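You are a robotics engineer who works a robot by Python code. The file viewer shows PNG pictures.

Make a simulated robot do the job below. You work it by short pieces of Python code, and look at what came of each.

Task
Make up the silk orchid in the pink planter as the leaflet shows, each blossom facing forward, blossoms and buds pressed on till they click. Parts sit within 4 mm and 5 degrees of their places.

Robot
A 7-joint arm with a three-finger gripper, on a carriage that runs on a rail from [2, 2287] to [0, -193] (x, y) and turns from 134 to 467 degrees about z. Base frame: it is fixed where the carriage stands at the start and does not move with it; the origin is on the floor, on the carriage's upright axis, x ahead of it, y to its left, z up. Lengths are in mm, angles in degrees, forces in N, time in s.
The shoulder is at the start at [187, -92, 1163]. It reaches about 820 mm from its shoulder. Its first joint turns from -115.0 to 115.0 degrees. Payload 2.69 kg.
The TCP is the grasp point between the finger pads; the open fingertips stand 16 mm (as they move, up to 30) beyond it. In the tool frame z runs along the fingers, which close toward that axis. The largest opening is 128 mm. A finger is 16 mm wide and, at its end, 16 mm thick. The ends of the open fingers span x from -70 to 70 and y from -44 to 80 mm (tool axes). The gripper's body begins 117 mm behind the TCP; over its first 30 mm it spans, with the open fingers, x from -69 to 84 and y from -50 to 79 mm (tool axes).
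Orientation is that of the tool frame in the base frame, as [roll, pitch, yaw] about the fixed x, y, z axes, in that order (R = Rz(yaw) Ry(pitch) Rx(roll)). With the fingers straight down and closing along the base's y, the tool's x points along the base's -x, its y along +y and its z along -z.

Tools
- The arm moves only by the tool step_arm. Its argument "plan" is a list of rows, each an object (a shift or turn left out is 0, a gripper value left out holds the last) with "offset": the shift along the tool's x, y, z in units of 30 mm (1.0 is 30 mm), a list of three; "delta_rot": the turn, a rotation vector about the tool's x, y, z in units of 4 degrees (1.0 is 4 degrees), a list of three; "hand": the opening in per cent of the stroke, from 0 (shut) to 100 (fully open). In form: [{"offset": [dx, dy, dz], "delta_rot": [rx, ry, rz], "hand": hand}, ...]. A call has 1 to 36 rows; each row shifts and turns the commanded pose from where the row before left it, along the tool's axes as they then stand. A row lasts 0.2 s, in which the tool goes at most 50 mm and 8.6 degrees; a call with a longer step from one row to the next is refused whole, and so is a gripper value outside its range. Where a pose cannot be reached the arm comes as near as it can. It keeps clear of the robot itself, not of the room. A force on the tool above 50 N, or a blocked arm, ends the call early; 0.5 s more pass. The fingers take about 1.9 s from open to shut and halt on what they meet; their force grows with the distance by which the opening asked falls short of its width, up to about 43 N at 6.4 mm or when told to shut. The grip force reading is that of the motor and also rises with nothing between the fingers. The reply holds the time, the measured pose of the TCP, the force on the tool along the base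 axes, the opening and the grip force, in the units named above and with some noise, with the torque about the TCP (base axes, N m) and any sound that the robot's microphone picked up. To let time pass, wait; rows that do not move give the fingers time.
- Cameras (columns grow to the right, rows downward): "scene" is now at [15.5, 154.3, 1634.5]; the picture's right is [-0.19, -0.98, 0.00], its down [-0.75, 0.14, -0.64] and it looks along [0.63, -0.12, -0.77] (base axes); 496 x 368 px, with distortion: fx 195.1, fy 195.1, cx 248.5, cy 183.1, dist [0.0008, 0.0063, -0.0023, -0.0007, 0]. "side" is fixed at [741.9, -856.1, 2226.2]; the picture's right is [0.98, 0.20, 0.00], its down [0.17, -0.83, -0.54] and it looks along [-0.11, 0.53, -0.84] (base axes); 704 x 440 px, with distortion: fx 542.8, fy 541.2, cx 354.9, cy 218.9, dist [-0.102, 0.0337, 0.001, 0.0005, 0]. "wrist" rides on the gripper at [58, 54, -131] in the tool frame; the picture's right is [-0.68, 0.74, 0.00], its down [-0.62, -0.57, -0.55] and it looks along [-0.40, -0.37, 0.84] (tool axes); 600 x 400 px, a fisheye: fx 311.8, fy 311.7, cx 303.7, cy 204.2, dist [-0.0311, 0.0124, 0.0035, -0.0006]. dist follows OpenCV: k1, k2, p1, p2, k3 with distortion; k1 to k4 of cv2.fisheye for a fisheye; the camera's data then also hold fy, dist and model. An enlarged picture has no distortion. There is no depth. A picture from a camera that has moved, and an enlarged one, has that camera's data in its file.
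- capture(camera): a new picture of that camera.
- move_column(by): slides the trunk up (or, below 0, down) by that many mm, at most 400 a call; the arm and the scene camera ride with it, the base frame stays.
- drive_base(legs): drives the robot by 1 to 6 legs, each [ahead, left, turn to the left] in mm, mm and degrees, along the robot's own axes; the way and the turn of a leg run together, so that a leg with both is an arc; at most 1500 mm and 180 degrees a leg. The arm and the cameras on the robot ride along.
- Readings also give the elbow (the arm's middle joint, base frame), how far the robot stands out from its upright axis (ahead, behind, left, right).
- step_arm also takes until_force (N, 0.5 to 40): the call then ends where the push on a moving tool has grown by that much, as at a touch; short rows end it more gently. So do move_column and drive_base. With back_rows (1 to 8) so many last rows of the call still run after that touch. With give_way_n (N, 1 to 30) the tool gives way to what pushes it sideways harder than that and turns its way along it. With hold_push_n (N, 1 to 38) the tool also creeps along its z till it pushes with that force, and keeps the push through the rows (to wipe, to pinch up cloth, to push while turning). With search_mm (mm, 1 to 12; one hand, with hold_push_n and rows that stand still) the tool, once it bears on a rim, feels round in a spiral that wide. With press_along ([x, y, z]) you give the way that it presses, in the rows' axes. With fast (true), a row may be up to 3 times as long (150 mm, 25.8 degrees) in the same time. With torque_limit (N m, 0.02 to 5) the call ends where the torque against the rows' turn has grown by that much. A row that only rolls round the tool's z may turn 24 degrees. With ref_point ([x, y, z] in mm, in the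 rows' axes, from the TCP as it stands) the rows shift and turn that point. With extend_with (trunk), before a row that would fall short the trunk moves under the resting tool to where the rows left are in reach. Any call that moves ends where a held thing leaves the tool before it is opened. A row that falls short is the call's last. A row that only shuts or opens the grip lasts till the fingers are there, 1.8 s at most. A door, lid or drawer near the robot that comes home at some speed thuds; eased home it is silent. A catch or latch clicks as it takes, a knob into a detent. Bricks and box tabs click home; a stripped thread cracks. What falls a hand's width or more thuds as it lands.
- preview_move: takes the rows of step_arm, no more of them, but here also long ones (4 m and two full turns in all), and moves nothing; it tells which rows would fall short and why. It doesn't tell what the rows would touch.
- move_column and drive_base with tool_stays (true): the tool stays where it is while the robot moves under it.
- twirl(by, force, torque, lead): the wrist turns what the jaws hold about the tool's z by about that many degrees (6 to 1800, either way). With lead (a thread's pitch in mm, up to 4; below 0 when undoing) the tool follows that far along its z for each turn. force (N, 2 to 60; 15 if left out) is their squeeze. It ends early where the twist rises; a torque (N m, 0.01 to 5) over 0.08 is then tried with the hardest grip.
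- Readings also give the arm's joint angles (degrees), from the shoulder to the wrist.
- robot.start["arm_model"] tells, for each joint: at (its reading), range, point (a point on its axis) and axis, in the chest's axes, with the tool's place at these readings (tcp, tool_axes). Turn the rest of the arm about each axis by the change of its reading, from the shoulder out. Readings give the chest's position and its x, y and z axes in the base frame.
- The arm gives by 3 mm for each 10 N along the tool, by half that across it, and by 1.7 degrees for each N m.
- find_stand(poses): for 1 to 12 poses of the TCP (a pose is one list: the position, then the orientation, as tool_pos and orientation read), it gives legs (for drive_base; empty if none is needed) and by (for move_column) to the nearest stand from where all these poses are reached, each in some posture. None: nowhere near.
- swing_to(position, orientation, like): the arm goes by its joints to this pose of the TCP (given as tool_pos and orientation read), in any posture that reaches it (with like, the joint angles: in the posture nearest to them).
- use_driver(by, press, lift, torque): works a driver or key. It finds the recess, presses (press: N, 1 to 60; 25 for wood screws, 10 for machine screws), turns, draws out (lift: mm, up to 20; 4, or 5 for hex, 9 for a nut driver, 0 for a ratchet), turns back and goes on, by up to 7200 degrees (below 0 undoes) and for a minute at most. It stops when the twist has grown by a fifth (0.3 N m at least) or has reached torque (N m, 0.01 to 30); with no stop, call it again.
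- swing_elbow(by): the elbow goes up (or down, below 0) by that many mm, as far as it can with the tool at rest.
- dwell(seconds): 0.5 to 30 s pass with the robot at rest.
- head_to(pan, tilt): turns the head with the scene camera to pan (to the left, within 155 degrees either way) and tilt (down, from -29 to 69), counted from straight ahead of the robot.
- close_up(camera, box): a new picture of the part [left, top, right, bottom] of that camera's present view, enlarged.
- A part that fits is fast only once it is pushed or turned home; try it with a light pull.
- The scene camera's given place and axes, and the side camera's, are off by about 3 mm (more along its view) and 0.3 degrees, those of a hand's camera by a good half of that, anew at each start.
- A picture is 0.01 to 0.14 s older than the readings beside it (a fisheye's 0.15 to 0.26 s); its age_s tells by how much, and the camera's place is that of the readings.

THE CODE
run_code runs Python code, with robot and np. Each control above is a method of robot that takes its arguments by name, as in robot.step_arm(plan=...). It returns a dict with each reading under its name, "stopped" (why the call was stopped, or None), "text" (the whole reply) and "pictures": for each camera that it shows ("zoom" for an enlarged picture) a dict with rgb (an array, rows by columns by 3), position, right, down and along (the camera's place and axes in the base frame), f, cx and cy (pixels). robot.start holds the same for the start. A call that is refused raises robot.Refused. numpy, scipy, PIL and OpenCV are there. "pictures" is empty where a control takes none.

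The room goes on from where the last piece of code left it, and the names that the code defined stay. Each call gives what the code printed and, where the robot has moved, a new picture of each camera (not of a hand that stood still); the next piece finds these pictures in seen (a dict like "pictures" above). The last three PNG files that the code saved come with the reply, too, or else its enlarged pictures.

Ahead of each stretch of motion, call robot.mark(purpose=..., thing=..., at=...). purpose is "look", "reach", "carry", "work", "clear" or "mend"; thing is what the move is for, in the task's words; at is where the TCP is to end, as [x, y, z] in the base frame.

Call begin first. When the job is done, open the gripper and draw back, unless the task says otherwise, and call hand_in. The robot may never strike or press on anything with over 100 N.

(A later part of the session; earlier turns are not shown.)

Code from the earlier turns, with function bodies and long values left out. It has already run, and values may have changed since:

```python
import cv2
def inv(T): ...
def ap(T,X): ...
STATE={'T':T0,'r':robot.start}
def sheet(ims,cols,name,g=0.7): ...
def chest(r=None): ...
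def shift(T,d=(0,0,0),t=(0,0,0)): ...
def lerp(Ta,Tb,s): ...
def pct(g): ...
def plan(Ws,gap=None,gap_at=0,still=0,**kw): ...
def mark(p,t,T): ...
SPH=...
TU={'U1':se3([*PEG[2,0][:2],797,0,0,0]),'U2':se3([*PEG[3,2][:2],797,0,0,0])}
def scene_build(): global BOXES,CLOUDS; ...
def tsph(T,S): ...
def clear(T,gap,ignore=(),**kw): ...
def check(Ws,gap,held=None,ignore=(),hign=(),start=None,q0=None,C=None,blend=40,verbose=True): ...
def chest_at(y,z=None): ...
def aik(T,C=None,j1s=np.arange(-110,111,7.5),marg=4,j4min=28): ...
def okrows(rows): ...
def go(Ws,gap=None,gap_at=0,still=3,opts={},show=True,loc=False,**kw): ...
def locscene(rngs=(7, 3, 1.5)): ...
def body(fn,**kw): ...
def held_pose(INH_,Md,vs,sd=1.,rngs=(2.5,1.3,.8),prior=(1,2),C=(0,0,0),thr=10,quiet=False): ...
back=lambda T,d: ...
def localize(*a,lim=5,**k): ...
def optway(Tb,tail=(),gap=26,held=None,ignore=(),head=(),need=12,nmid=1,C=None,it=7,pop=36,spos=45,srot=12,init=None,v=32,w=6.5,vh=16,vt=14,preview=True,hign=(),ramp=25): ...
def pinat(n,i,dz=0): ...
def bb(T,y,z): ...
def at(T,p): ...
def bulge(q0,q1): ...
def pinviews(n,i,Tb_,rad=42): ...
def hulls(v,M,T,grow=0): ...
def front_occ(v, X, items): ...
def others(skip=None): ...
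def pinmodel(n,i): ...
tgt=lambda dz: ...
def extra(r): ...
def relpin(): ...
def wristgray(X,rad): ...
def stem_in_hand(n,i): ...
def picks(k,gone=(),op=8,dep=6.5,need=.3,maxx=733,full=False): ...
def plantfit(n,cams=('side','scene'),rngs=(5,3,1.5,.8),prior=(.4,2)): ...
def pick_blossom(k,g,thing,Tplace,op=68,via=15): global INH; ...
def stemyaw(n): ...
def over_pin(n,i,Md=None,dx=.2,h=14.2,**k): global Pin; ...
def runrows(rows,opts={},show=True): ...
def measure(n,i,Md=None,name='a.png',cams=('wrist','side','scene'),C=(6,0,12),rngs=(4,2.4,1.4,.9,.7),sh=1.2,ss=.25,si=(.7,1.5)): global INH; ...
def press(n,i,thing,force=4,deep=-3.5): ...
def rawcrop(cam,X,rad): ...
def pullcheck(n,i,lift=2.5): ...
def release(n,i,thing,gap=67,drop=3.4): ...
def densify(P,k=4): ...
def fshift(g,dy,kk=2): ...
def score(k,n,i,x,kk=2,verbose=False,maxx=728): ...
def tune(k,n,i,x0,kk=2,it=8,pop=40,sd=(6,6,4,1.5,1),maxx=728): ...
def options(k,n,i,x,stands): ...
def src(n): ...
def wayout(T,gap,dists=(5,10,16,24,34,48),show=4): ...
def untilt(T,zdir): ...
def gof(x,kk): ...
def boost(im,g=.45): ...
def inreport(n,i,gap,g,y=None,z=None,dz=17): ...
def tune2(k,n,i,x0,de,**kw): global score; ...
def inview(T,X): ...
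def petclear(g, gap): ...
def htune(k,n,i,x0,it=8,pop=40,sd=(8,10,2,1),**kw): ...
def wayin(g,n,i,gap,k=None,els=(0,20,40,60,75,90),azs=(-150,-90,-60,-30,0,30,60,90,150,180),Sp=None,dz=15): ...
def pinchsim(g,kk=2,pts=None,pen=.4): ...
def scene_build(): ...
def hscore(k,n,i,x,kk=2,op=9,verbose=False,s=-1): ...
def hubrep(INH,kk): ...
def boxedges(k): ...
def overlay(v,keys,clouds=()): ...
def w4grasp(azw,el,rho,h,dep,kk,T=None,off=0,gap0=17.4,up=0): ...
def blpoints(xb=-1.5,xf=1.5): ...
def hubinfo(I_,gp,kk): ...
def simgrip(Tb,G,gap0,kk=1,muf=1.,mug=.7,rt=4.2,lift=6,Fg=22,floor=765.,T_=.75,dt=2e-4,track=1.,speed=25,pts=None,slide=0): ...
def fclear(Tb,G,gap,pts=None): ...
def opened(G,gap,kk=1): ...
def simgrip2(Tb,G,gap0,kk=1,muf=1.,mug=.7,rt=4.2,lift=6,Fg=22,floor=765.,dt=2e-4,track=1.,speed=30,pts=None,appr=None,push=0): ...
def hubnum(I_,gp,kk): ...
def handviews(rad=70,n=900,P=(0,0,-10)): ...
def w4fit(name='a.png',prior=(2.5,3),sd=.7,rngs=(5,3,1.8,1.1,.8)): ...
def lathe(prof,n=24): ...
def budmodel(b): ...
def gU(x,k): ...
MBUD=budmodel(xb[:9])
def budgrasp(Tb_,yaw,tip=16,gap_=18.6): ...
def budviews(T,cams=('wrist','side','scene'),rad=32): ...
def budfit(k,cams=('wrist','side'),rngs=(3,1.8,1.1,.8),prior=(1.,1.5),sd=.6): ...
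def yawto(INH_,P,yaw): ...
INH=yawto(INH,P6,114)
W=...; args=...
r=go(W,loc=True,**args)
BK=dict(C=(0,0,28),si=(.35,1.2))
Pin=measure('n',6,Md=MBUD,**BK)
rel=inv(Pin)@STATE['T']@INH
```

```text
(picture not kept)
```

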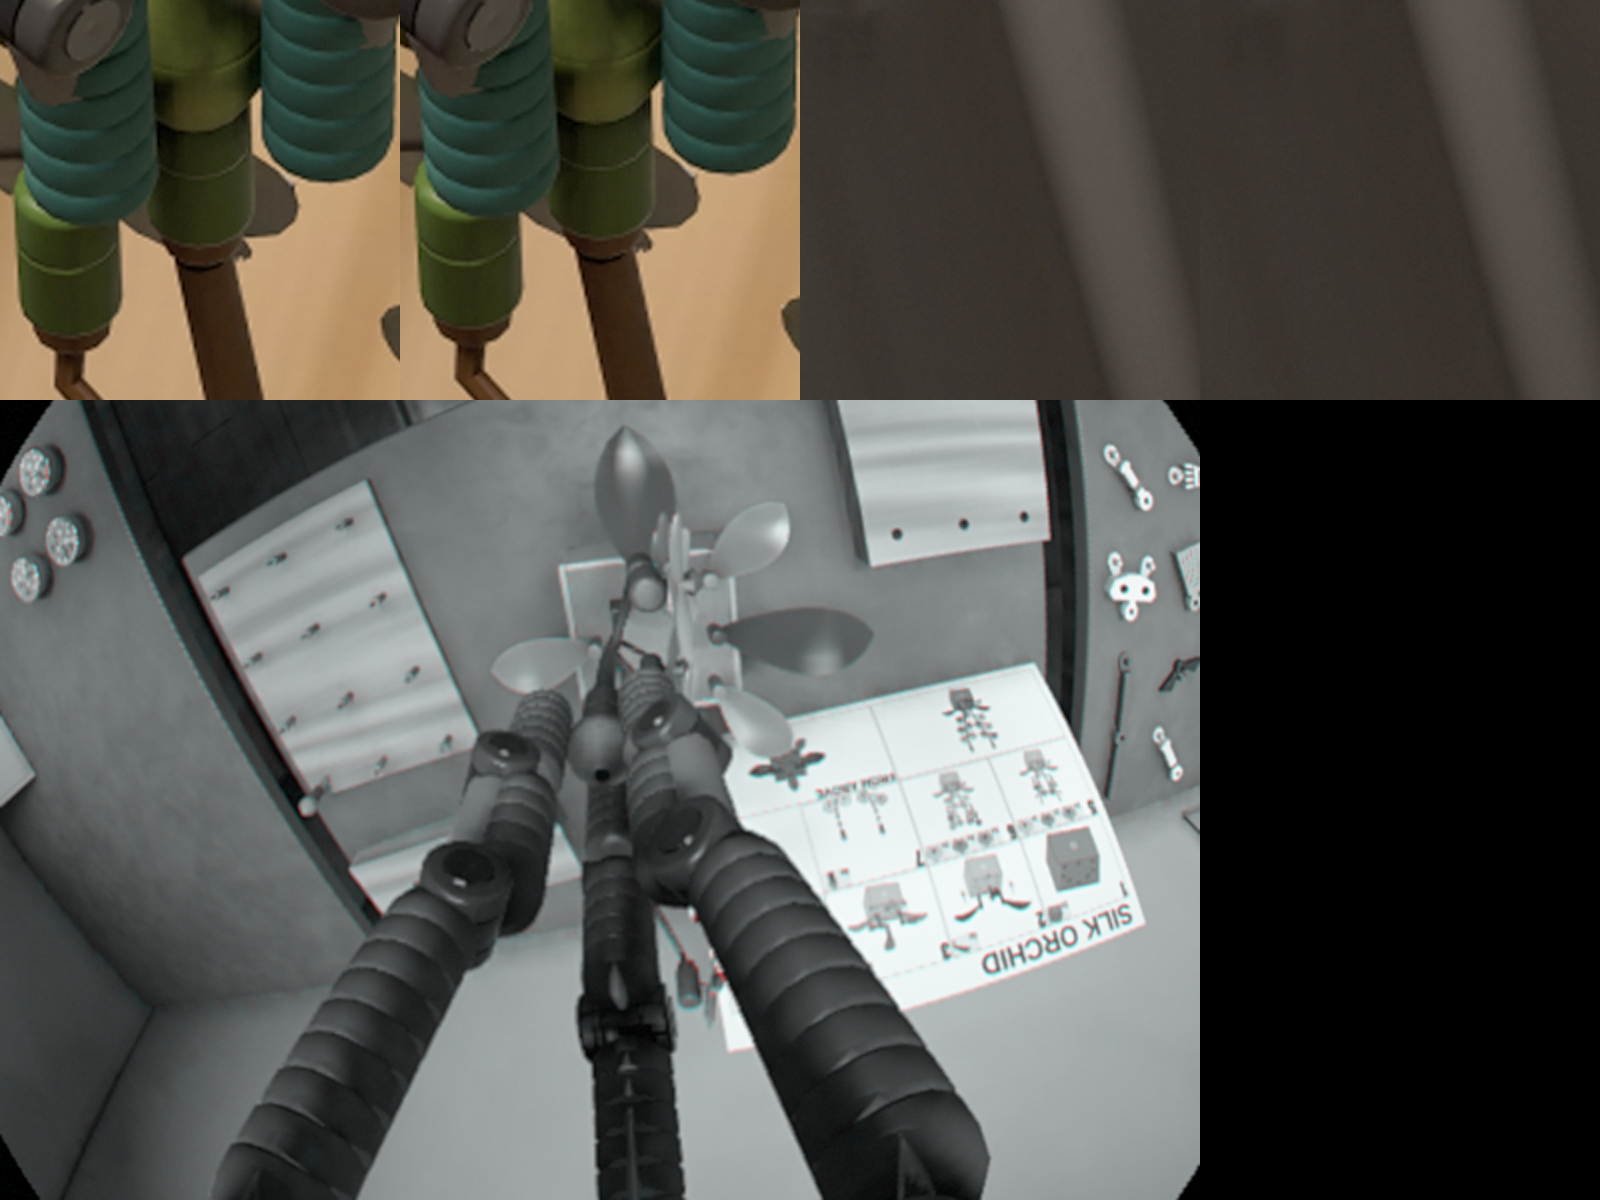

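```python
release('n',6,'bud',36,drop=3)
gap=STATE['r']['finger_gap'];print(gap,clear(STATE['T'],gap))
print([k for k in CLOUDS] , len(CLOUDS['n6']) if 'n6' in CLOUDS else None)
q0=np.array(STATE['r']['joint angles']);P6=pinat('g',6);print(P6[:3,3],P6[:3,2])
for yaw in (114,90,130):
    G=budgrasp(TU['U2'],yaw)
    for nm,T_ in (('pick',G),('hover',back(G,45))):
        S=aik(T_);b=min(S,key=lambda r:np.abs(r[1]-q0).max()) if S else None;print(yaw,nm,len(S),None if b is None else (round(b[0]),b[1].round()),None if not S else (round(S[0][0]),S[0][1].round()),'%.1f %s'%clear(T_,34,('U2',))[:2])
for z in (1239,1280,1320,1360):
    for dz in (0,50):
        S=aik(budgrasp(shift(P6,[0,0,dz]),114),chest_at(chest()[1,3],z));print(z,dz,len(S),None if not S else (round(S[0][0]),S[0][1].round()))
```

```text
t 610.0 pos [537.4, 29.9, 1186.0] F [0.7, 0.6, 1.4] M [0.03, 0.09, -0.05] gap 18.6 gf 24.8 q [-64, 53, 30, 70, -31, 96, -44] 
t 610.9 pos [537.4, 29.9, 1186.0] F [-0.15, 0.07, 0.49] M [-0.02, -0.03, -0.04] gap 35.8 gf 0.0 q [-64, 53, 30, 70, -31, 96, -44] 
35.8 (np.float64(8.586316250380413), 'n6', np.int64(62))
['A', 'a', 'b', 'c', 'B', 'C', 'U2', 'stem_g', 'stem_n', 'peg00', 'peg01', 'peg02', 'peg10', 'peg11', 'peg12', 'peg20', 'peg21', 'peg22', 'peg30', 'peg31', 'peg32', 'g1', 'g2', 'n1', 'n2', 'g5', 'g3', 'g4', 'n3', 'n5', 'n4', 'n6'] 3
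[ 693.99    3.78 1141.  ] [0.02 0.03 1.  ]
114 pick 6 (10, array([ -5.,  27.,  88.,  34., -19.,  69., -65.])) (23, array([ 18.,  -3.,  82.,  47., -16.,  60., -55.])) 17.4 peg32
114 hover 10 (6, array([-12.,  36.,  84.,  30., -22.,  78., -70.])) (29, array([ 18.,  -3.,  74.,  53., -17.,  62., -56.])) 53.5 peg32
90 pick 6 (10, array([ -5.,  27.,  88.,  34., -19.,  69., -41.])) (23, array([ 18.,  -3.,  82.,  47., -16.,  60., -31.])) 17.5 peg32
90 hover 8 (6, array([-12.,  36.,  84.,  30., -22.,  78., -46.])) (29, array([ 18.,  -3.,  74.,  53., -17.,  62., -32.])) 53.5 peg32
130 pick 6 (10, array([ -5.,  27.,  88.,  34., -19.,  69., -81.])) (23, array([ 18.,  -3.,  82.,  47., -16.,  60., -71.])) 17.4 peg32
130 hover 10 (6, array([-12.,  36.,  84.,  30., -22.,  78., -86.])) (29, array([ 18.,  -3.,  74.,  53., -17.,  62., -72.])) 53.4 peg32
1239 0 0 None
1239 50 0 None
1280 0 0 None
1280 50 0 None
1320 0 0 None
1320 50 0 None
1360 0 4 (5, array([ -20.,    4.,   65.,   29., -148., -106., -155.]))
1360 50 0 None
at 611 s; pictures: scene, wrist, side, z.png
```

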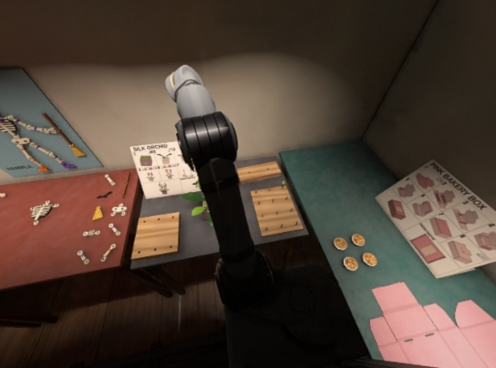

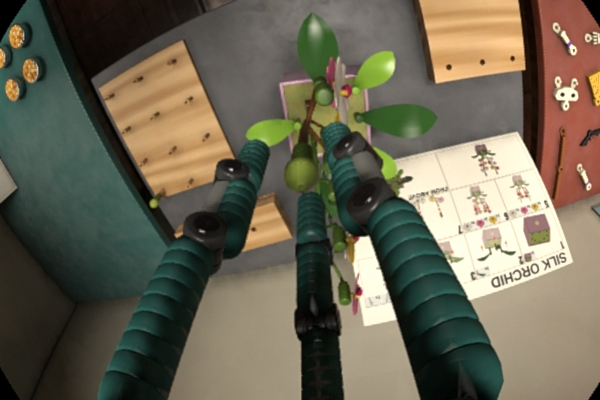

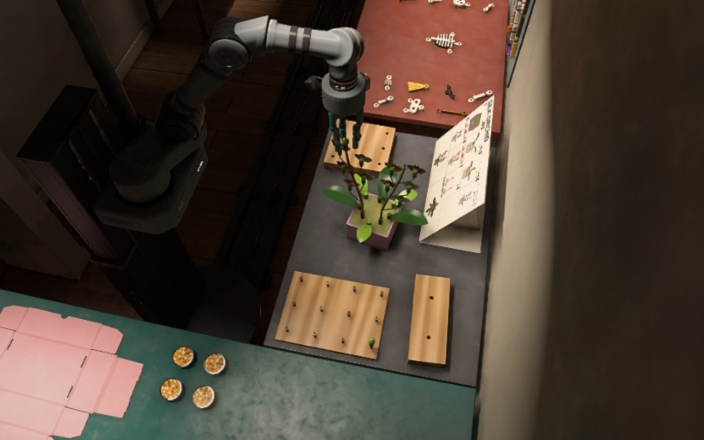

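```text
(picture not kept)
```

```python
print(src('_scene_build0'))
for y in (-169,-120,-70,-20,30):
    row=[]
    for z in (1239,1280,1320,1360):
        o=[]
        for dz in (0,45):
            S=aik(budgrasp(shift(P6,[0,0,dz]),114),chest_at(y,z),j1s=np.arange(-60,61,2.5));o.append(None if not S else int(max(q[3] for m,q in S)))
        row.append(o)
    S=aik(budgrasp(TU['U2'],114),chest_at(y,1239),j1s=np.arange(-60,61,2.5))
    print(y,row,'pick',None if not S else int(max(q[3] for m,q in S)))
print(robot.find_stand(poses=[list(budgrasp(P6,114)[:3,3])+list(np.degrees(__import__('scipy.spatial.transform',fromlist=['Rotation']).Rotation.from_matrix(budgrasp(P6,114)[:3,:3]).as_euler('xyz')))])['text'])
```

```text
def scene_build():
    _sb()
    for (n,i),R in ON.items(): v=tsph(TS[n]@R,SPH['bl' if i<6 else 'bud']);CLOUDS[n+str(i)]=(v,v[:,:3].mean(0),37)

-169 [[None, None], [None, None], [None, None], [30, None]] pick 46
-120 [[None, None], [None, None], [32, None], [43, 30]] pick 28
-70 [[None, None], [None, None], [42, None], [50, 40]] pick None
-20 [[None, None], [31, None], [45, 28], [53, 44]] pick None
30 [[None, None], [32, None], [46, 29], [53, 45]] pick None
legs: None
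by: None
at 611 s; pictures: scene, wrist, side
```

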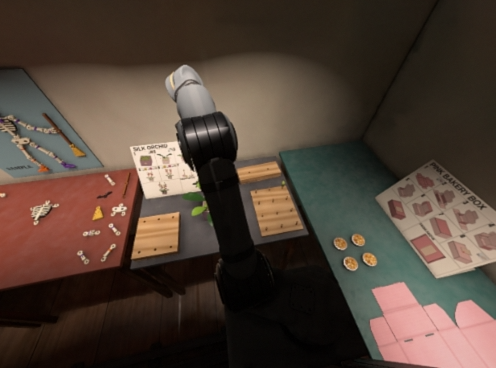

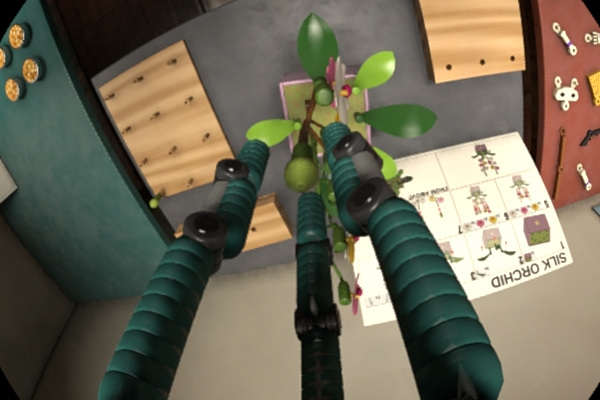

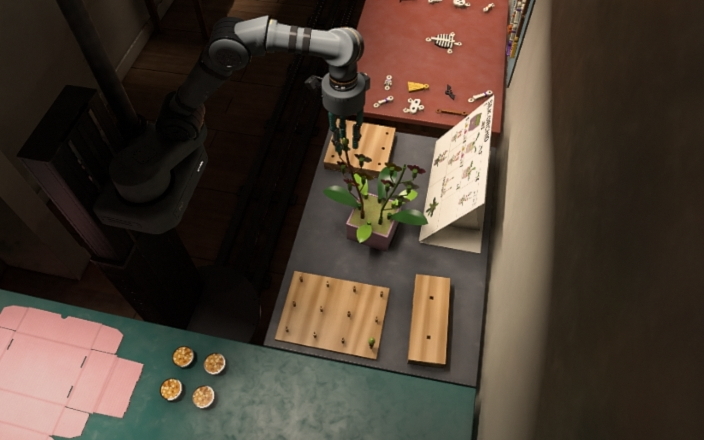

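```python
from scipy.spatial.transform import Rotation as Rot_
def p6(T): return [float(x) for x in T[:3,3]]+[float(x) for x in np.degrees(Rot_.from_matrix(T[:3,:3]).as_euler('xyz'))]
def fs(Ts):
    r=robot.find_stand(poses=[p6(T) for T in Ts]);return r['text'].replace('\n',' ')
print('now',fs([STATE['T']]))
def tilted(P,yaw,tilt,az=190):
    G=budgrasp(P,yaw);c=ap(P,[0,0,30]);ax=np.cross([0,0,1],[np.cos(np.radians(az)),np.sin(np.radians(az)),0]);R=np.eye(4);R[:3,:3]=cv2.Rodrigues(ax*np.radians(tilt))[0];R[:3,3]=c-R[:3,:3]@c;return R@G
for tilt in (0,2,4,6,9,12,16,20):
    T_=tilted(P6,114,tilt);o=[]
    for y,z in ((-169,1239),(-169,1300),(-169,1360),(-50,1360)):
        S=aik(shift(T_,[0,0,30]),chest_at(y,z),j1s=np.arange(-60,61,2.5));o.append(None if not S else int(max(q[3] for m,q in S)))
    print(tilt,ap(T_,[0,0,-280]).round(),fs([T_]),'|',fs([T_,shift(T_,[0,0,30])]),o)
print(STATE['r']['trunk travel left (down, up)'])
```

```text
now legs: [] by: 100.0
0 [ 702.   13. 1466.] legs: None by: None | legs: None by: None [None, None, None, 46]
2 [ 692.   11. 1466.] legs: None by: None | legs: None by: None [None, None, 34, 53]
4 [ 682.    9. 1466.] legs: [[-2.4, 209.8, 0.0], [0.0, 0.0, -60.0]] by: 100.0 | legs: None by: None [None, None, 45, 59]
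6 [ 671.    7. 1465.] legs: [[-0.5, 69.9, 0.0], [0.0, 0.0, -30.0]] by: 100.0 | legs: [[-2.4, 209.8, 0.0], [0.0, 0.0, -60.0]] by: 100.0 [None, 35, 52, 65]
9 [ 656.    5. 1463.] legs: [[-0.5, 69.9, 0.0], [0.0, 0.0, -30.0]] by: 100.0 | legs: [[-0.7, 88.2, 0.0], [0.0, 0.0, -30.0]] by: 100.0 [None, 49, 62, 72]
12 [ 641.    2. 1461.] legs: [[-0.5, 69.9, 0.0], [0.0, 0.0, -30.0]] by: 100.0 | legs: [[-0.7, 88.2, 0.0], [0.0, 0.0, -30.0]] by: 100.0 [38, 59, 69, 79]
16 [ 622.   -2. 1457.] legs: [[-0.5, 69.9, 0.0], [0.0, 0.0, -30.0]] by: 100.0 | legs: [[-0.7, 88.2, 0.0], [0.0, 0.0, -30.0]] by: 100.0 [54, 69, 79, 87]
20 [ 602.   -5. 1451.] legs: [[-0.5, 69.9, 0.0], [0.0, 0.0, -30.0]] by: 100.0 | legs: [[-0.7, 88.2, 0.0], [0.0, 0.0, -30.0]] by: 100.0 [66, 79, 87, 95]
[-855.0, 135.0]
at 611 s; pictures: scene, wrist, side
```

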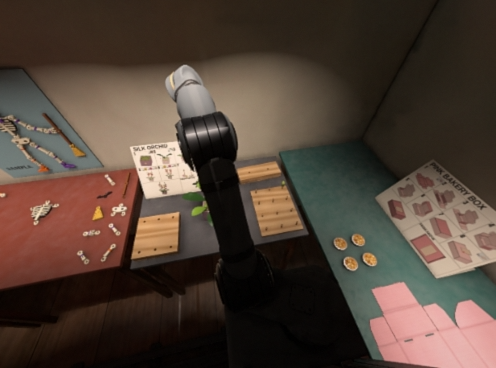

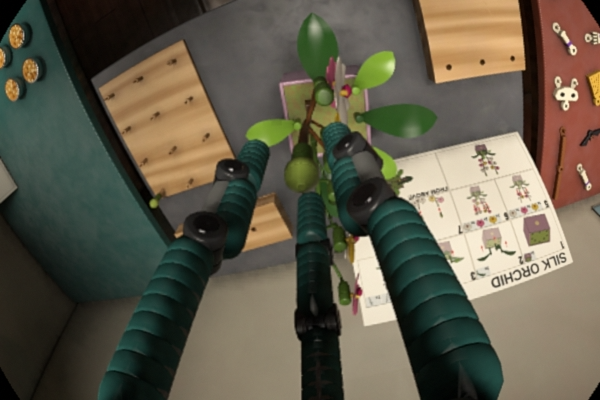

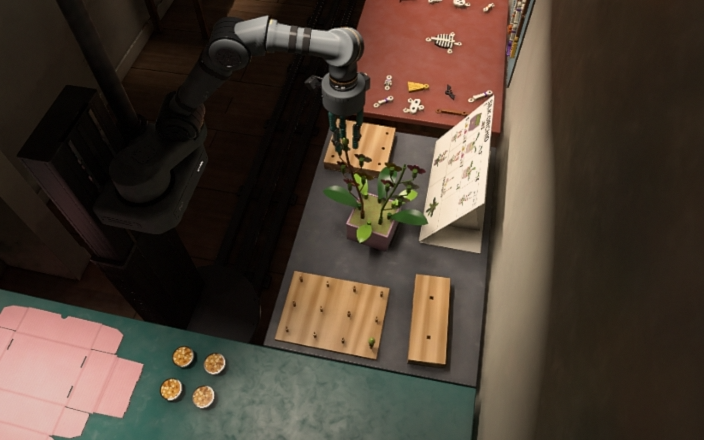

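```python
SPH['bud']=np.array([[0,0,z_,6.5] for z_ in np.arange(5,21,2.5)]+[[0,0,28,9.4],[0,0,32,9.3],[0,0,39,4.]]);scene_build();print(len(CLOUDS['n6'][0]))
T=STATE['T'].copy();T1=back(T,42)
G=tilted(TU['U2'],114,5);Th=back(G,42);Tf=back(G,80)
W,args=optway(Tf,[Th],gap,None,head=[T1],need=25,vh=14,v=40,init=[at(lerp(T1,Tf,.3),[575,-80,1190])],spos=12,srot=1)
q=check(W,gap,blend=100);print(len(plan(W,**args)),args)
```

```text
10
   way 1 len 556 pen 0 ('n6', np.float64(22.7)) [[573.0, -7.0, 1258.0], [676.0, -354.0, 922.0]]
  leg 0 {'hand': (8.6, 'n6', 0.0)}
  leg 1 {'hand': (20.8, 'n6', 1.09)}
  leg 2 {}
  leg 3 {'hand': (22.8, 'U2', 4.0)}
  ik err 0.2 q [-20.  47.  79.  42. -14.  64. -71.]
22 {'v': [14, 40, 40, 14], 'w': 6.5, 'blend': [12, 100, 12]}
at 611 s; pictures: scene, wrist, side, z.png
```

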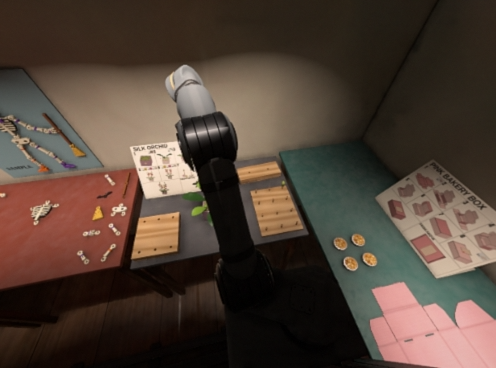

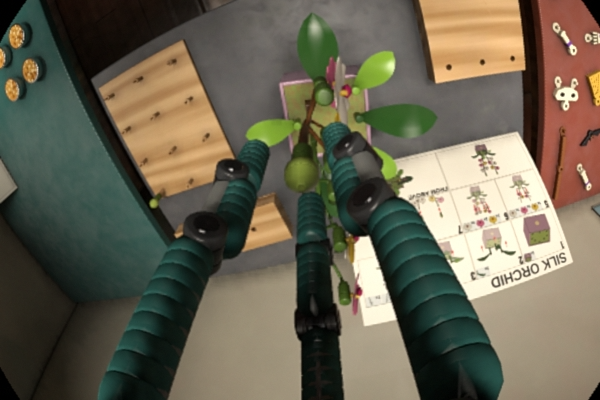

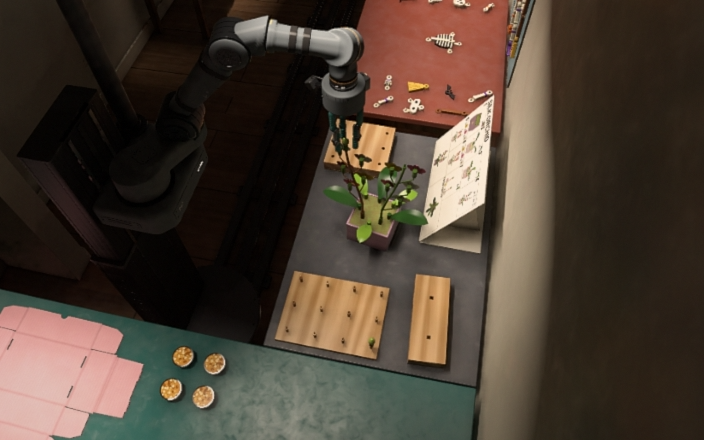

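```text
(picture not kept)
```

```python
mark('clear','bud',T1)
r=go([back(T,34)],v=14,still=0)
mark('reach','bud',G)
r=go([shift(W[1],[0,0,-8])]+W[2:],loc=True,v=[36,40,14],w=6.5,blend=[60,12])
ims=budfit('U2',cams=('wrist','side','scene'))
ims2=plantfit('n',cams=('side','scene'))
sheet(ims+ims2[-2:],3,'a.png')
```

```text
t 612.2 pos [537.8, 30.6, 1220.3] F [0.1, -0.3, -0.5] M [0.0, 0.01, 0.0] gap 35.8 gf 0.1 q [-59, 48, 28, 65, -35, 105, -47] 
   pose [ 535.99   31.22 1219.65] err [0.04 0.03 0.04] [-0.   -0.01 -0.01]
t 616.7 pos [680.0, -354.1, 886.2] F [0.46, 0.16, -0.18] M [0.04, 0.01, 0.02] gap 35.8 gf 0.1 q [-19, 46, 80, 42, -14, 63, -71] 
   seen: shift [ 0.26 -0.59  1.48] [ 0.03  0.05 -0.01] sd [0.23 0.33 0.47] n 178 / 178 br:65 sr:113
   pose [ 679.29 -354.99  885.91] err [ 0.13 -1.19  1.71] [-0.04  0.04 -0.06]
   held: in hand [ 0.36 -0.05  0.47  0.08  0.2  -0.12] hand [ 0.24 -0.06  0.03  0.01 -0.   -0.  ] sd [0.27 0.11 0.61 0.28 0.37 1.45 0.28 0.43 0.58] med 0.31 90
   bud [ 684.11 -353.33  797.85] axis [0. 0. 1.] moved [ 0.26 -0.25  0.42]
n foot-hole [  0.1   -1.11 -36.47] rot err [-1.52 -0.82  2.25]
   n 1 on pin [ 1.3 -0.9  0.9] rot to stem [-0.1 -1.3 -2.4] to planter [-1.1  0.  -0.1] [82, 55]
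   n 2 on pin [-0.6 -0.8  1.1] rot to stem [-0.1 -1.5 -2.3] to planter [-1.2 -0.2 -0.1] [103, 39]
   n 3 on pin [ 1.4 -0.7  1. ] rot to stem [ 0.5 -1.5 -1.8] to planter [-0.6 -0.2  0.5] [86, 71]
   n 5 on pin [ 1.2 -0.8  1. ] rot to stem [-0.3 -1.2 -1.9] to planter [-1.3  0.1  0.4] [87, 80]
   n 4 on pin [-1.2 -0.7  1.2] rot to stem [-0.1 -1.4 -2.7] to planter [-1.2 -0.1 -0.4] [107, 57]
   n 6 on pin [-0.6  0.2  0.8] rot to stem [0.3 0.1 0. ] to planter [-0.8  1.4  2.3] [58, 57]
at 617 s; pictures: scene, wrist, side, z.png, a.png
```

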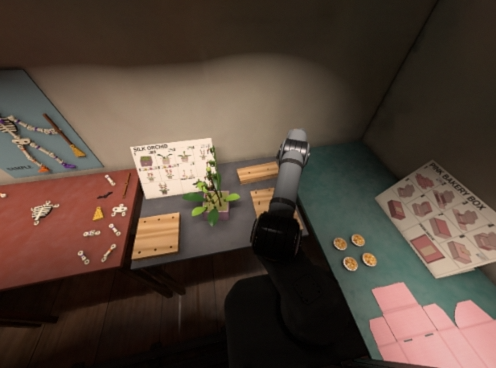

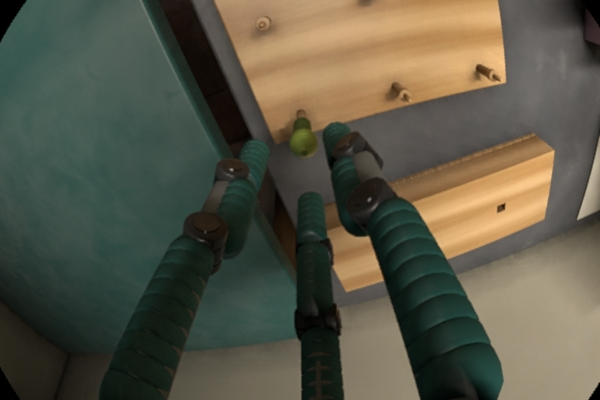

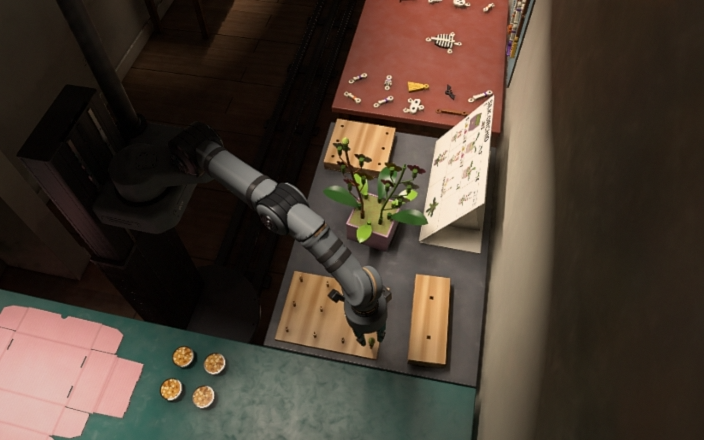

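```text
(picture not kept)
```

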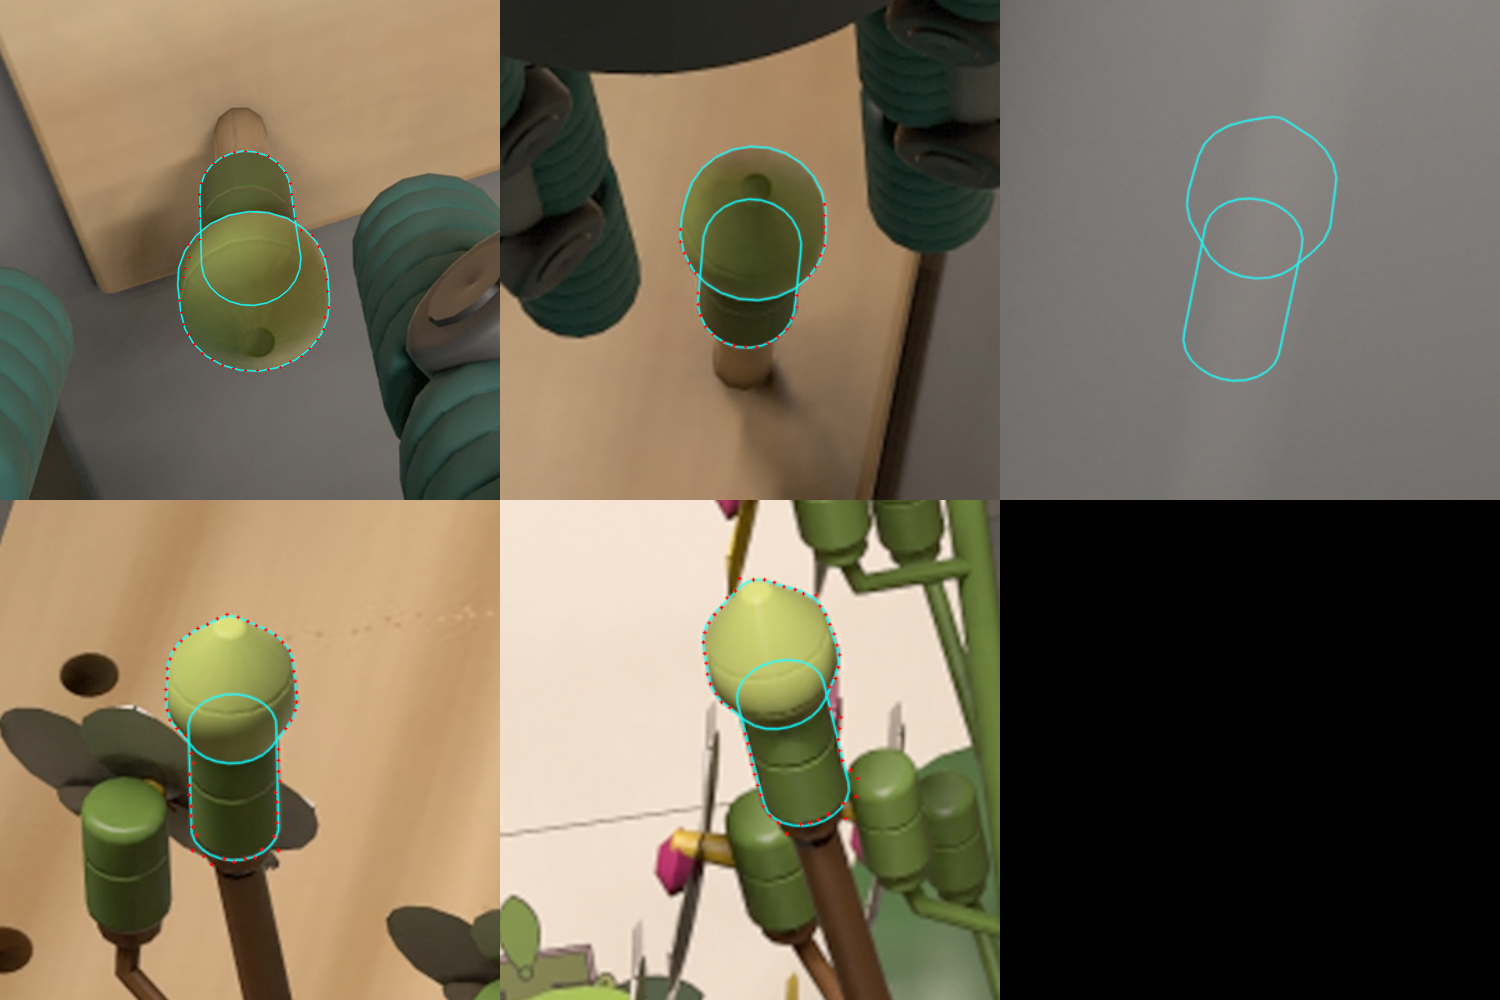

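```python
TU['U2'][2,3]=797.5
G=tilted(TU['U2'],114,5)
check([back(G,25),G],gap,ignore=('U2',),blend=8)
r=go([back(G,25),G],v=12,blend=8,still=2,opts={'until_force':4})
if not r['stopped']:
    ims=budfit('U2',prior=(.3,.5),sd=1.);rel=inv(STATE['T'])@TU['U2'];print(ap(rel,[0,0,29.5]).round(2),rel[:3,2].round(3));sheet(ims,2,'a.png')
```

```text
leg 0 {'hand': (34.5, 'peg32', 1.0)}
  leg 1 {'hand': (17.7, 'peg32', 2.0)}
  ik err 0.1 q [-15.  40.  86.  38. -13.  61. -69.]
t 619.0 pos [685.0, -355.1, 842.9] F [0.24, 0.47, -0.31] M [0.03, 0.02, 0.01] gap 35.8 gf 0.1 q [-15, 40, 86, 38, -13, 60, -68] 
   pose [ 683.13 -353.52  842.54] err [ 0.11 -0.01  0.11] [-0.01 -0.01 -0.01]
   held: in hand [-0.89 -0.35 -0.48  0.19 -0.52  0.03] hand [-0.32  0.27 -0.1  -0.   -0.    0.  ] sd [0.16 0.12 0.25 0.29 0.33 0.5  0.86 0.54 0.95] med 0.71 68
   bud [ 683.43 -353.29  797.15] axis [-0.01 -0.    1.  ] moved [-0.95 -0.06 -0.35]
[ 1.38  0.14 15.95] [-0.07 -0.02 -1.  ]
at 619 s; pictures: scene, wrist, side, z.png, a.png
```

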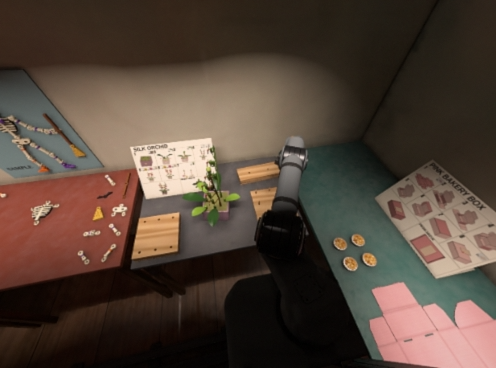

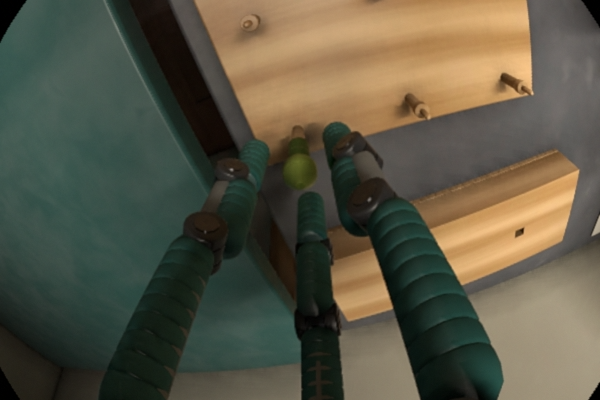

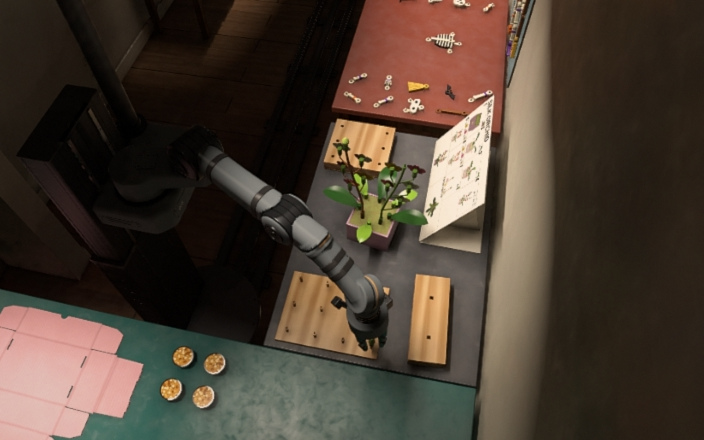

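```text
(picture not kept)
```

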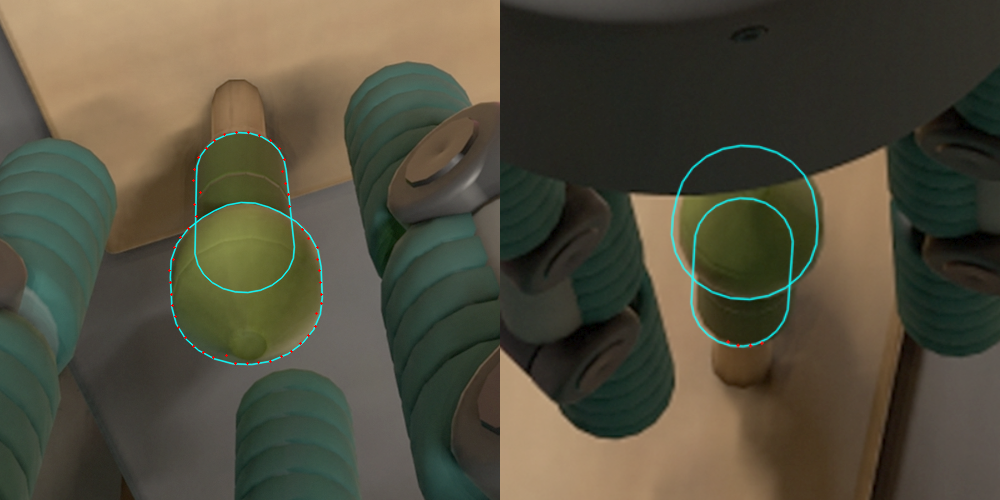

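```python
Tu=TU['U2'].copy();Tu[:3,:3]=np.eye(3)
vs=budviews(Tu,('wrist',));I1,ims=held_pose(inv(STATE['T'])@Tu,MBUD,vs,C=[0,0,25],rngs=(2,1.2,.8),prior=(1.,.2),sd=.01,thr=6)
print(ap(I1,[0,0,29.5]).round(2),I1[:3,2].round(3))
Tsave=STATE['T'].copy();localize();print(ap(inv(STATE['T'])@at(np.eye(4),[684.1,-353.3,797.5]),[0,0,29.5]).round(2))
sheet(ims,1,'a.png')
```

```text
held: in hand [-0.07 -0.19 -0.37 -0.03  0.03  0.  ] hand [0. 0. 0. 0. 0. 0.] sd [0.33 0.12 0.55 0.17 0.18 0.2  0.01 0.01 0.01] med 0.57 64
[ 1.4   0.02 16.32] [-0.08 -0.02 -1.  ]
   seen: shift [1.09 0.3  1.03] [-0.02 -0.06  0.  ] sd [0.29 0.25 0.42] n 162 / 162 br:60 sr:102
[ 1.81  0.07 16.6 ]
at 619 s; pictures: a.png
```

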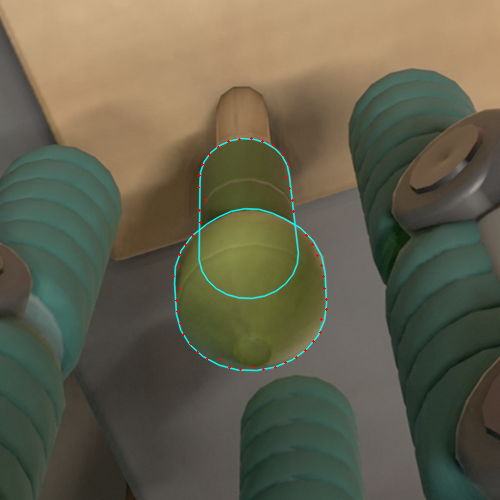

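```python
TU['U2']=at(np.eye(4),[684.1,-353.3,797.5])
rows=[{'offset':[1.55/30,.05/30,.9/30],'hand':pct(29)},{'hand':pct(23)},{'hand':pct(13)},{'offset':[0,0,0]},{'offset':[0,0,0]}]
r=runrows(rows);gap=r['finger_gap']
ims=budfit('U2',prior=(.5,2),sd=.5);INH=inv(STATE['T'])@TU['U2'];print(ap(INH,[0,0,29.5]).round(2),INH[:3,2].round(3));sheet(ims,2,'a.png')
```

```text
t 620.7 pos [683.4, -354.2, 842.2] F [-0.04, -0.2, 0.18] M [-0.04, -0.03, -0.04] gap 18.7 gf 24.1 q [-15, 41, 86, 38, -13, 60, -69] 
   held: in hand [ 1.06  0.33  0.47  0.18 -0.31 -0.05] hand [ 0.08  0.06 -0.02 -0.    0.    0.  ] sd [0.25 0.17 0.43 0.49 0.92 1.97 0.48 0.4  0.49] med 0.79 35
   bud [ 685.09 -352.93  797.98] axis [-0.01 -0.    1.  ] moved [0.83 0.28 0.48]
[-0.75 -0.16 15.28] [-0.07 -0.02 -1.  ]
at 621 s; pictures: scene, wrist, side, z.png, a.png
```

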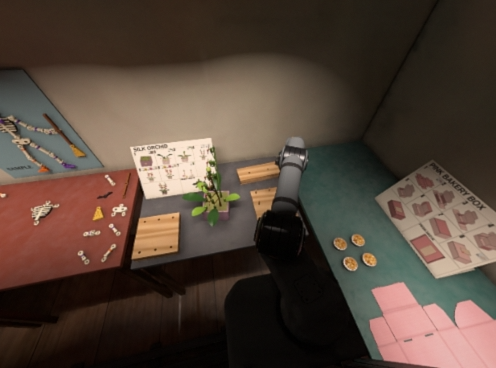

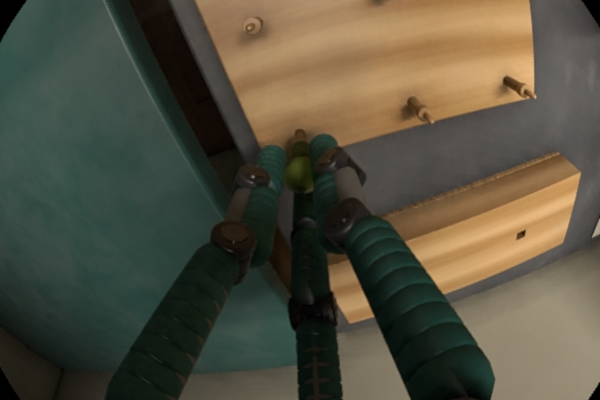

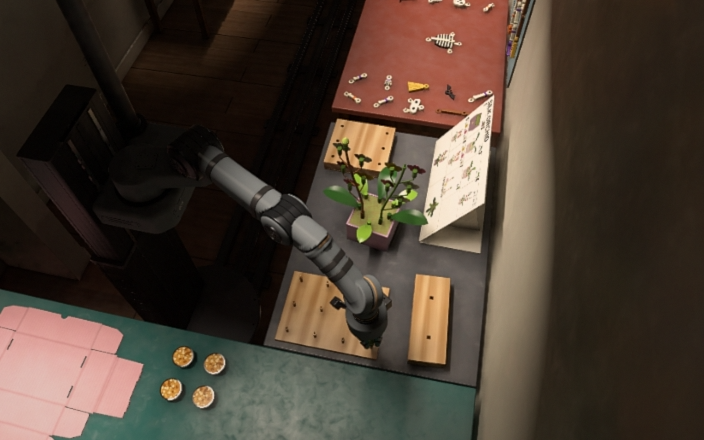

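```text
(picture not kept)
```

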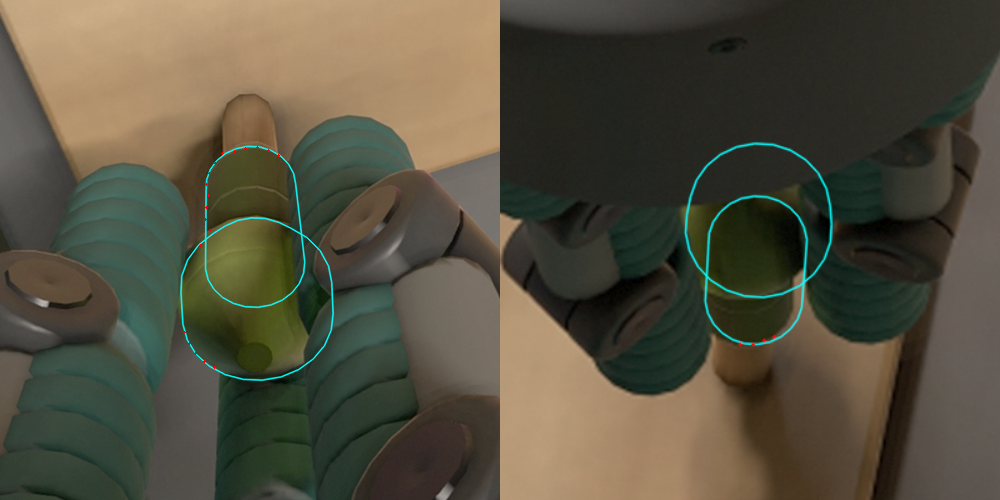

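```python
del TU['U2'];scene_build()
mark('carry','bud',tilted(P6,114,5))
r=body(robot.move_column,by=130);print(r['finger_gap'],r['gripper_force'],r['trunk travel left (down, up)'])
locscene();localize()
vs=budviews(STATE['T']@INH);print([v['cam'] for v in vs])
I1,ims=held_pose(INH,MBUD,vs,C=[0,0,29],rngs=(2.5,1.5,1.,.8),prior=(.6,3),sd=1,thr=6)
print(ap(I1,[0,0,29.5]).round(2),I1[:3,2].round(3))
ims2=plantfit('g')
sheet([cv2.resize(i,(500,500)) for i in ims]+ims2[:2],3,'a.png')
```

```text
t 622.8 pos [682.2, -354.2, 970.9] F [0.3, -0.2, 0.7] M [-0.02, 0.01, 0.0] gap 18.7 gf 24.3 q [-16, 42, 87, 37, -13, 60, -69] 
   chest [-0.3, -169.4, 1371.0] base [-0.6, -168.9, -0.7] 
18.7 24.3 [-985.0, 5.0]
   head camera offset [ 0.29  0.08  0.46 -0.03  0.03  0.04] med 0.38 514
   seen: shift [ 0.33 -0.41 -0.64] [0.53 0.34 0.28] sd [0.33 0.52 0.59] n 193 / 193 br:75 sr:107 sr1:11
['wrist', 'side', 'scene']
   held: in hand [-0.47 -0.18  0.16  0.56 -1.06 -0.54] hand [ 0.14  1.55 -0.59 -0.02  0.    0.  ] sd [0.35 0.18 0.49 0.44 0.67 2.88 0.52 0.55 0.95] med 0.45 39
[-0.24 -0.14 15.08] [-0.05 -0.02 -1.  ]
g foot-hole [ -0.94  -0.9  -36.63] rot err [-1.33  1.34 -2.26]
   g 1 on pin [1.7 0.4 0.8] rot to stem [ 0.1 -1.3  2.8] to planter [1.2 0.2 0.5] [91, 36]
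   g 2 on pin [0.  0.4 0.4] rot to stem [-0.2 -1.3  1.6] to planter [ 0.9  0.2 -0.6] [86, 32]
   g 5 on pin [1.4 0.2 1.1] rot to stem [-0.2 -1.4  2.5] to planter [0.9 0.1 0.2] [109, 74]
   g 3 on pin [1.7 0.3 1. ] rot to stem [-0.5 -1.4  2.3] to planter [0.6 0.1 0. ] [93, 60]
   g 4 on pin [-0.9  0.3  1.1] rot to stem [ 0.  -1.5  2.1] to planter [ 1.1  0.  -0.2] [102, 78]
at 623 s; pictures: scene, wrist, side, z.png, a.png
```

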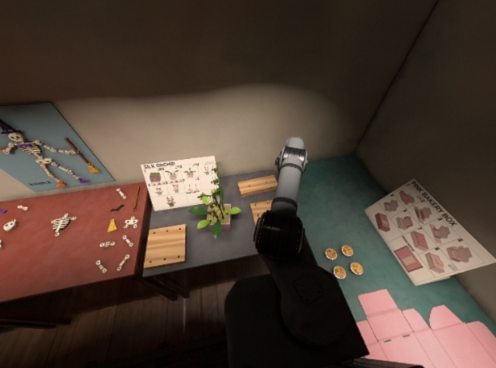

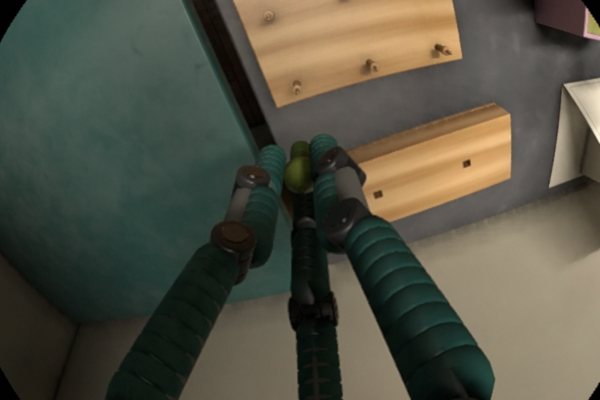

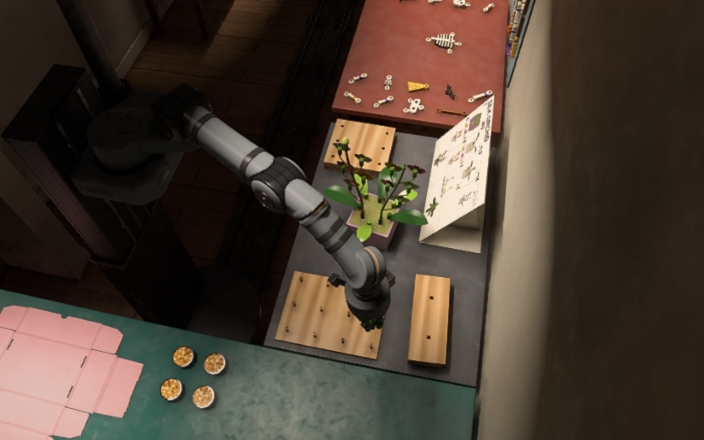

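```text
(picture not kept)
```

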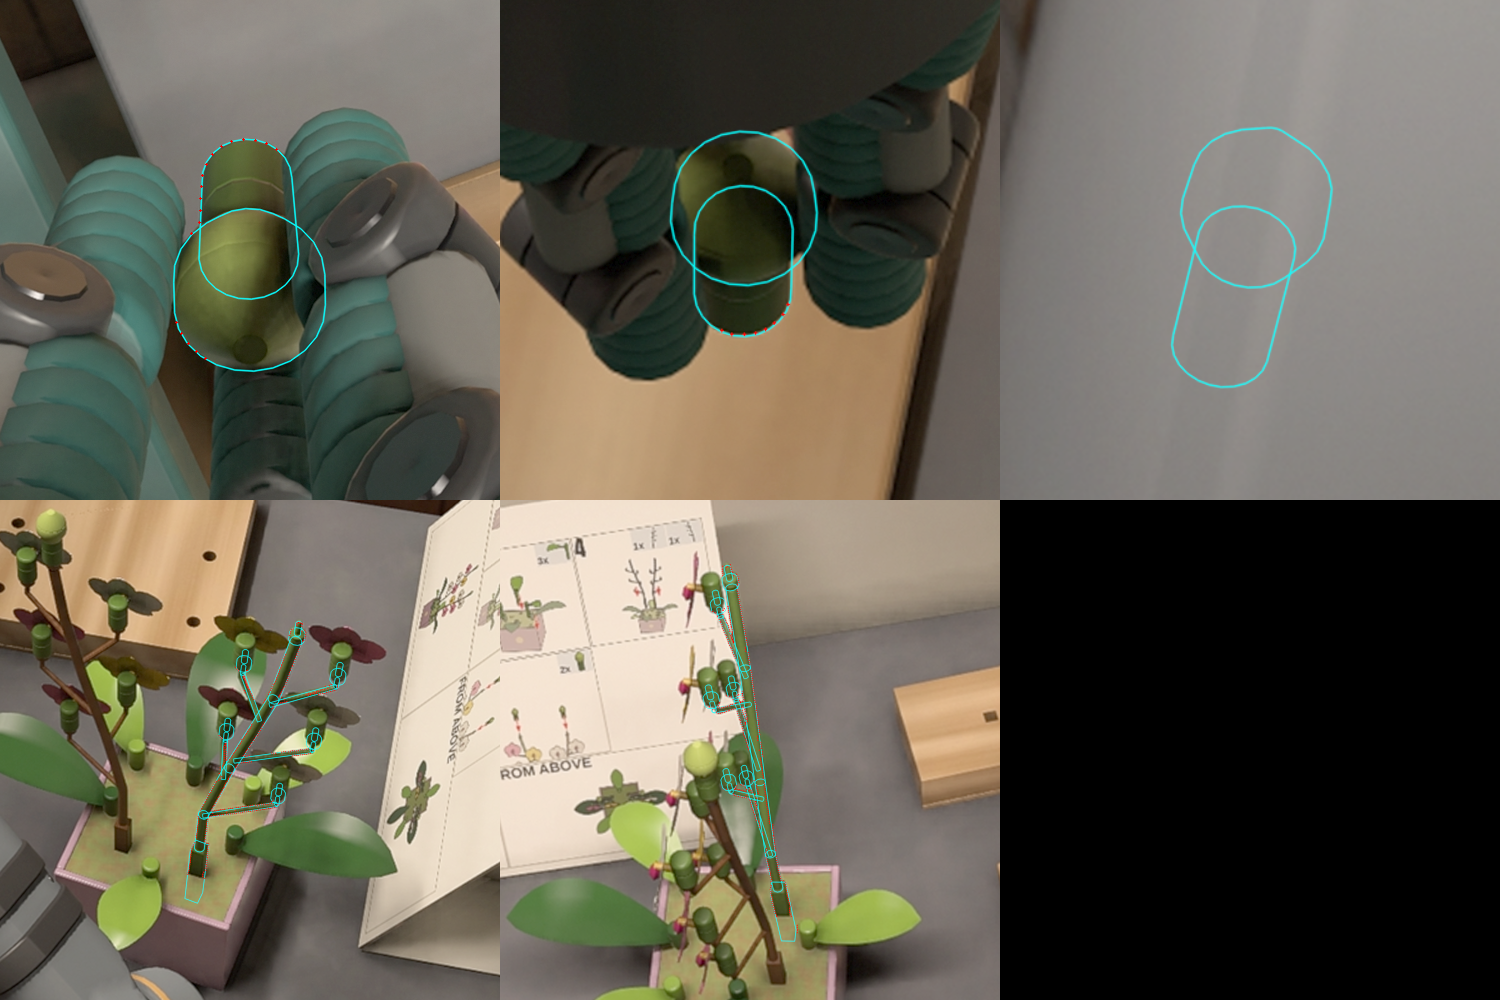

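```python
P6=pinat('g',6);Pin=P6.copy();print(P6[:3,3],P6[:3,2])
for yaw in (100,114,128):
    INH=yawto(I1,P6,yaw)
    o=[]
    for dz in (0,14,26,45):
        S=aik(tgt(dz),j1s=np.arange(-60,61,2.5),j4min=25);o.append(None if not S else int(max(q[3] for m,q in S)))
    print(yaw,ap(tgt(0),[0,0,-280]).round(),o)
INH=yawto(I1,P6,114);g=inv(INH);held=tsph(INH,SPH['bud'])
Te=tgt(24);Tf=shift(tgt(38),[-16,-26,0]);print(clear(Te,gap),clear(tgt(0),gap),clear(tgt(0),36))
W,args=optway(Tf,[Te],gap,held,need=26,v=38,init=[at(lerp(STATE['T'],Tf,.65),[662,-125,1175])],spos=12,srot=1)
q=check(W,gap,held,blend=100);print(len(plan(W,**args)),args)
print(okrows(plan(W+[tgt(-3),tgt(42)],v=30,w=6.5,blend=5)))
```

```text
[ 693.77    3.2  1140.39] [0.02 0.02 1.  ]
100 [ 684.   15. 1465.] [48, 46, 43, 38]
114 [ 684.   10. 1465.] [50, 47, 45, 40]
128 [ 684.    6. 1465.] [50, 48, 45, 40]
(np.float64(29.975590926968014), 'stem_g', np.int64(120)) (np.float64(10.174523255269737), 'stem_g', np.int64(120)) (np.float64(17.391182260516466), 'stem_g', np.int64(120))
   way 1 len 422 pen 0 ('stem_g', np.float64(37.7)) [[684.0, -103.0, 1154.0], [679.0, -21.0, 1223.0]]
  leg 0 {}
  leg 1 {'hand': (37.8, 'stem_g', 1.73), 'held': (35.8, 'stem_g', 1.98)}
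  leg 2 {'hand': (30.0, 'stem_g', 3.0), 'held': (10.8, 'stem_g', 3.0)}
  ik err 0.2 q [-35.  24.  61.  36. -32.  98. -43.]
16 {'v': [38, 38, 14], 'w': 6.5, 'blend': [100, 12]}
(True, 'every row is in reach')
at 623 s; pictures: scene, wrist, side, z.png
```

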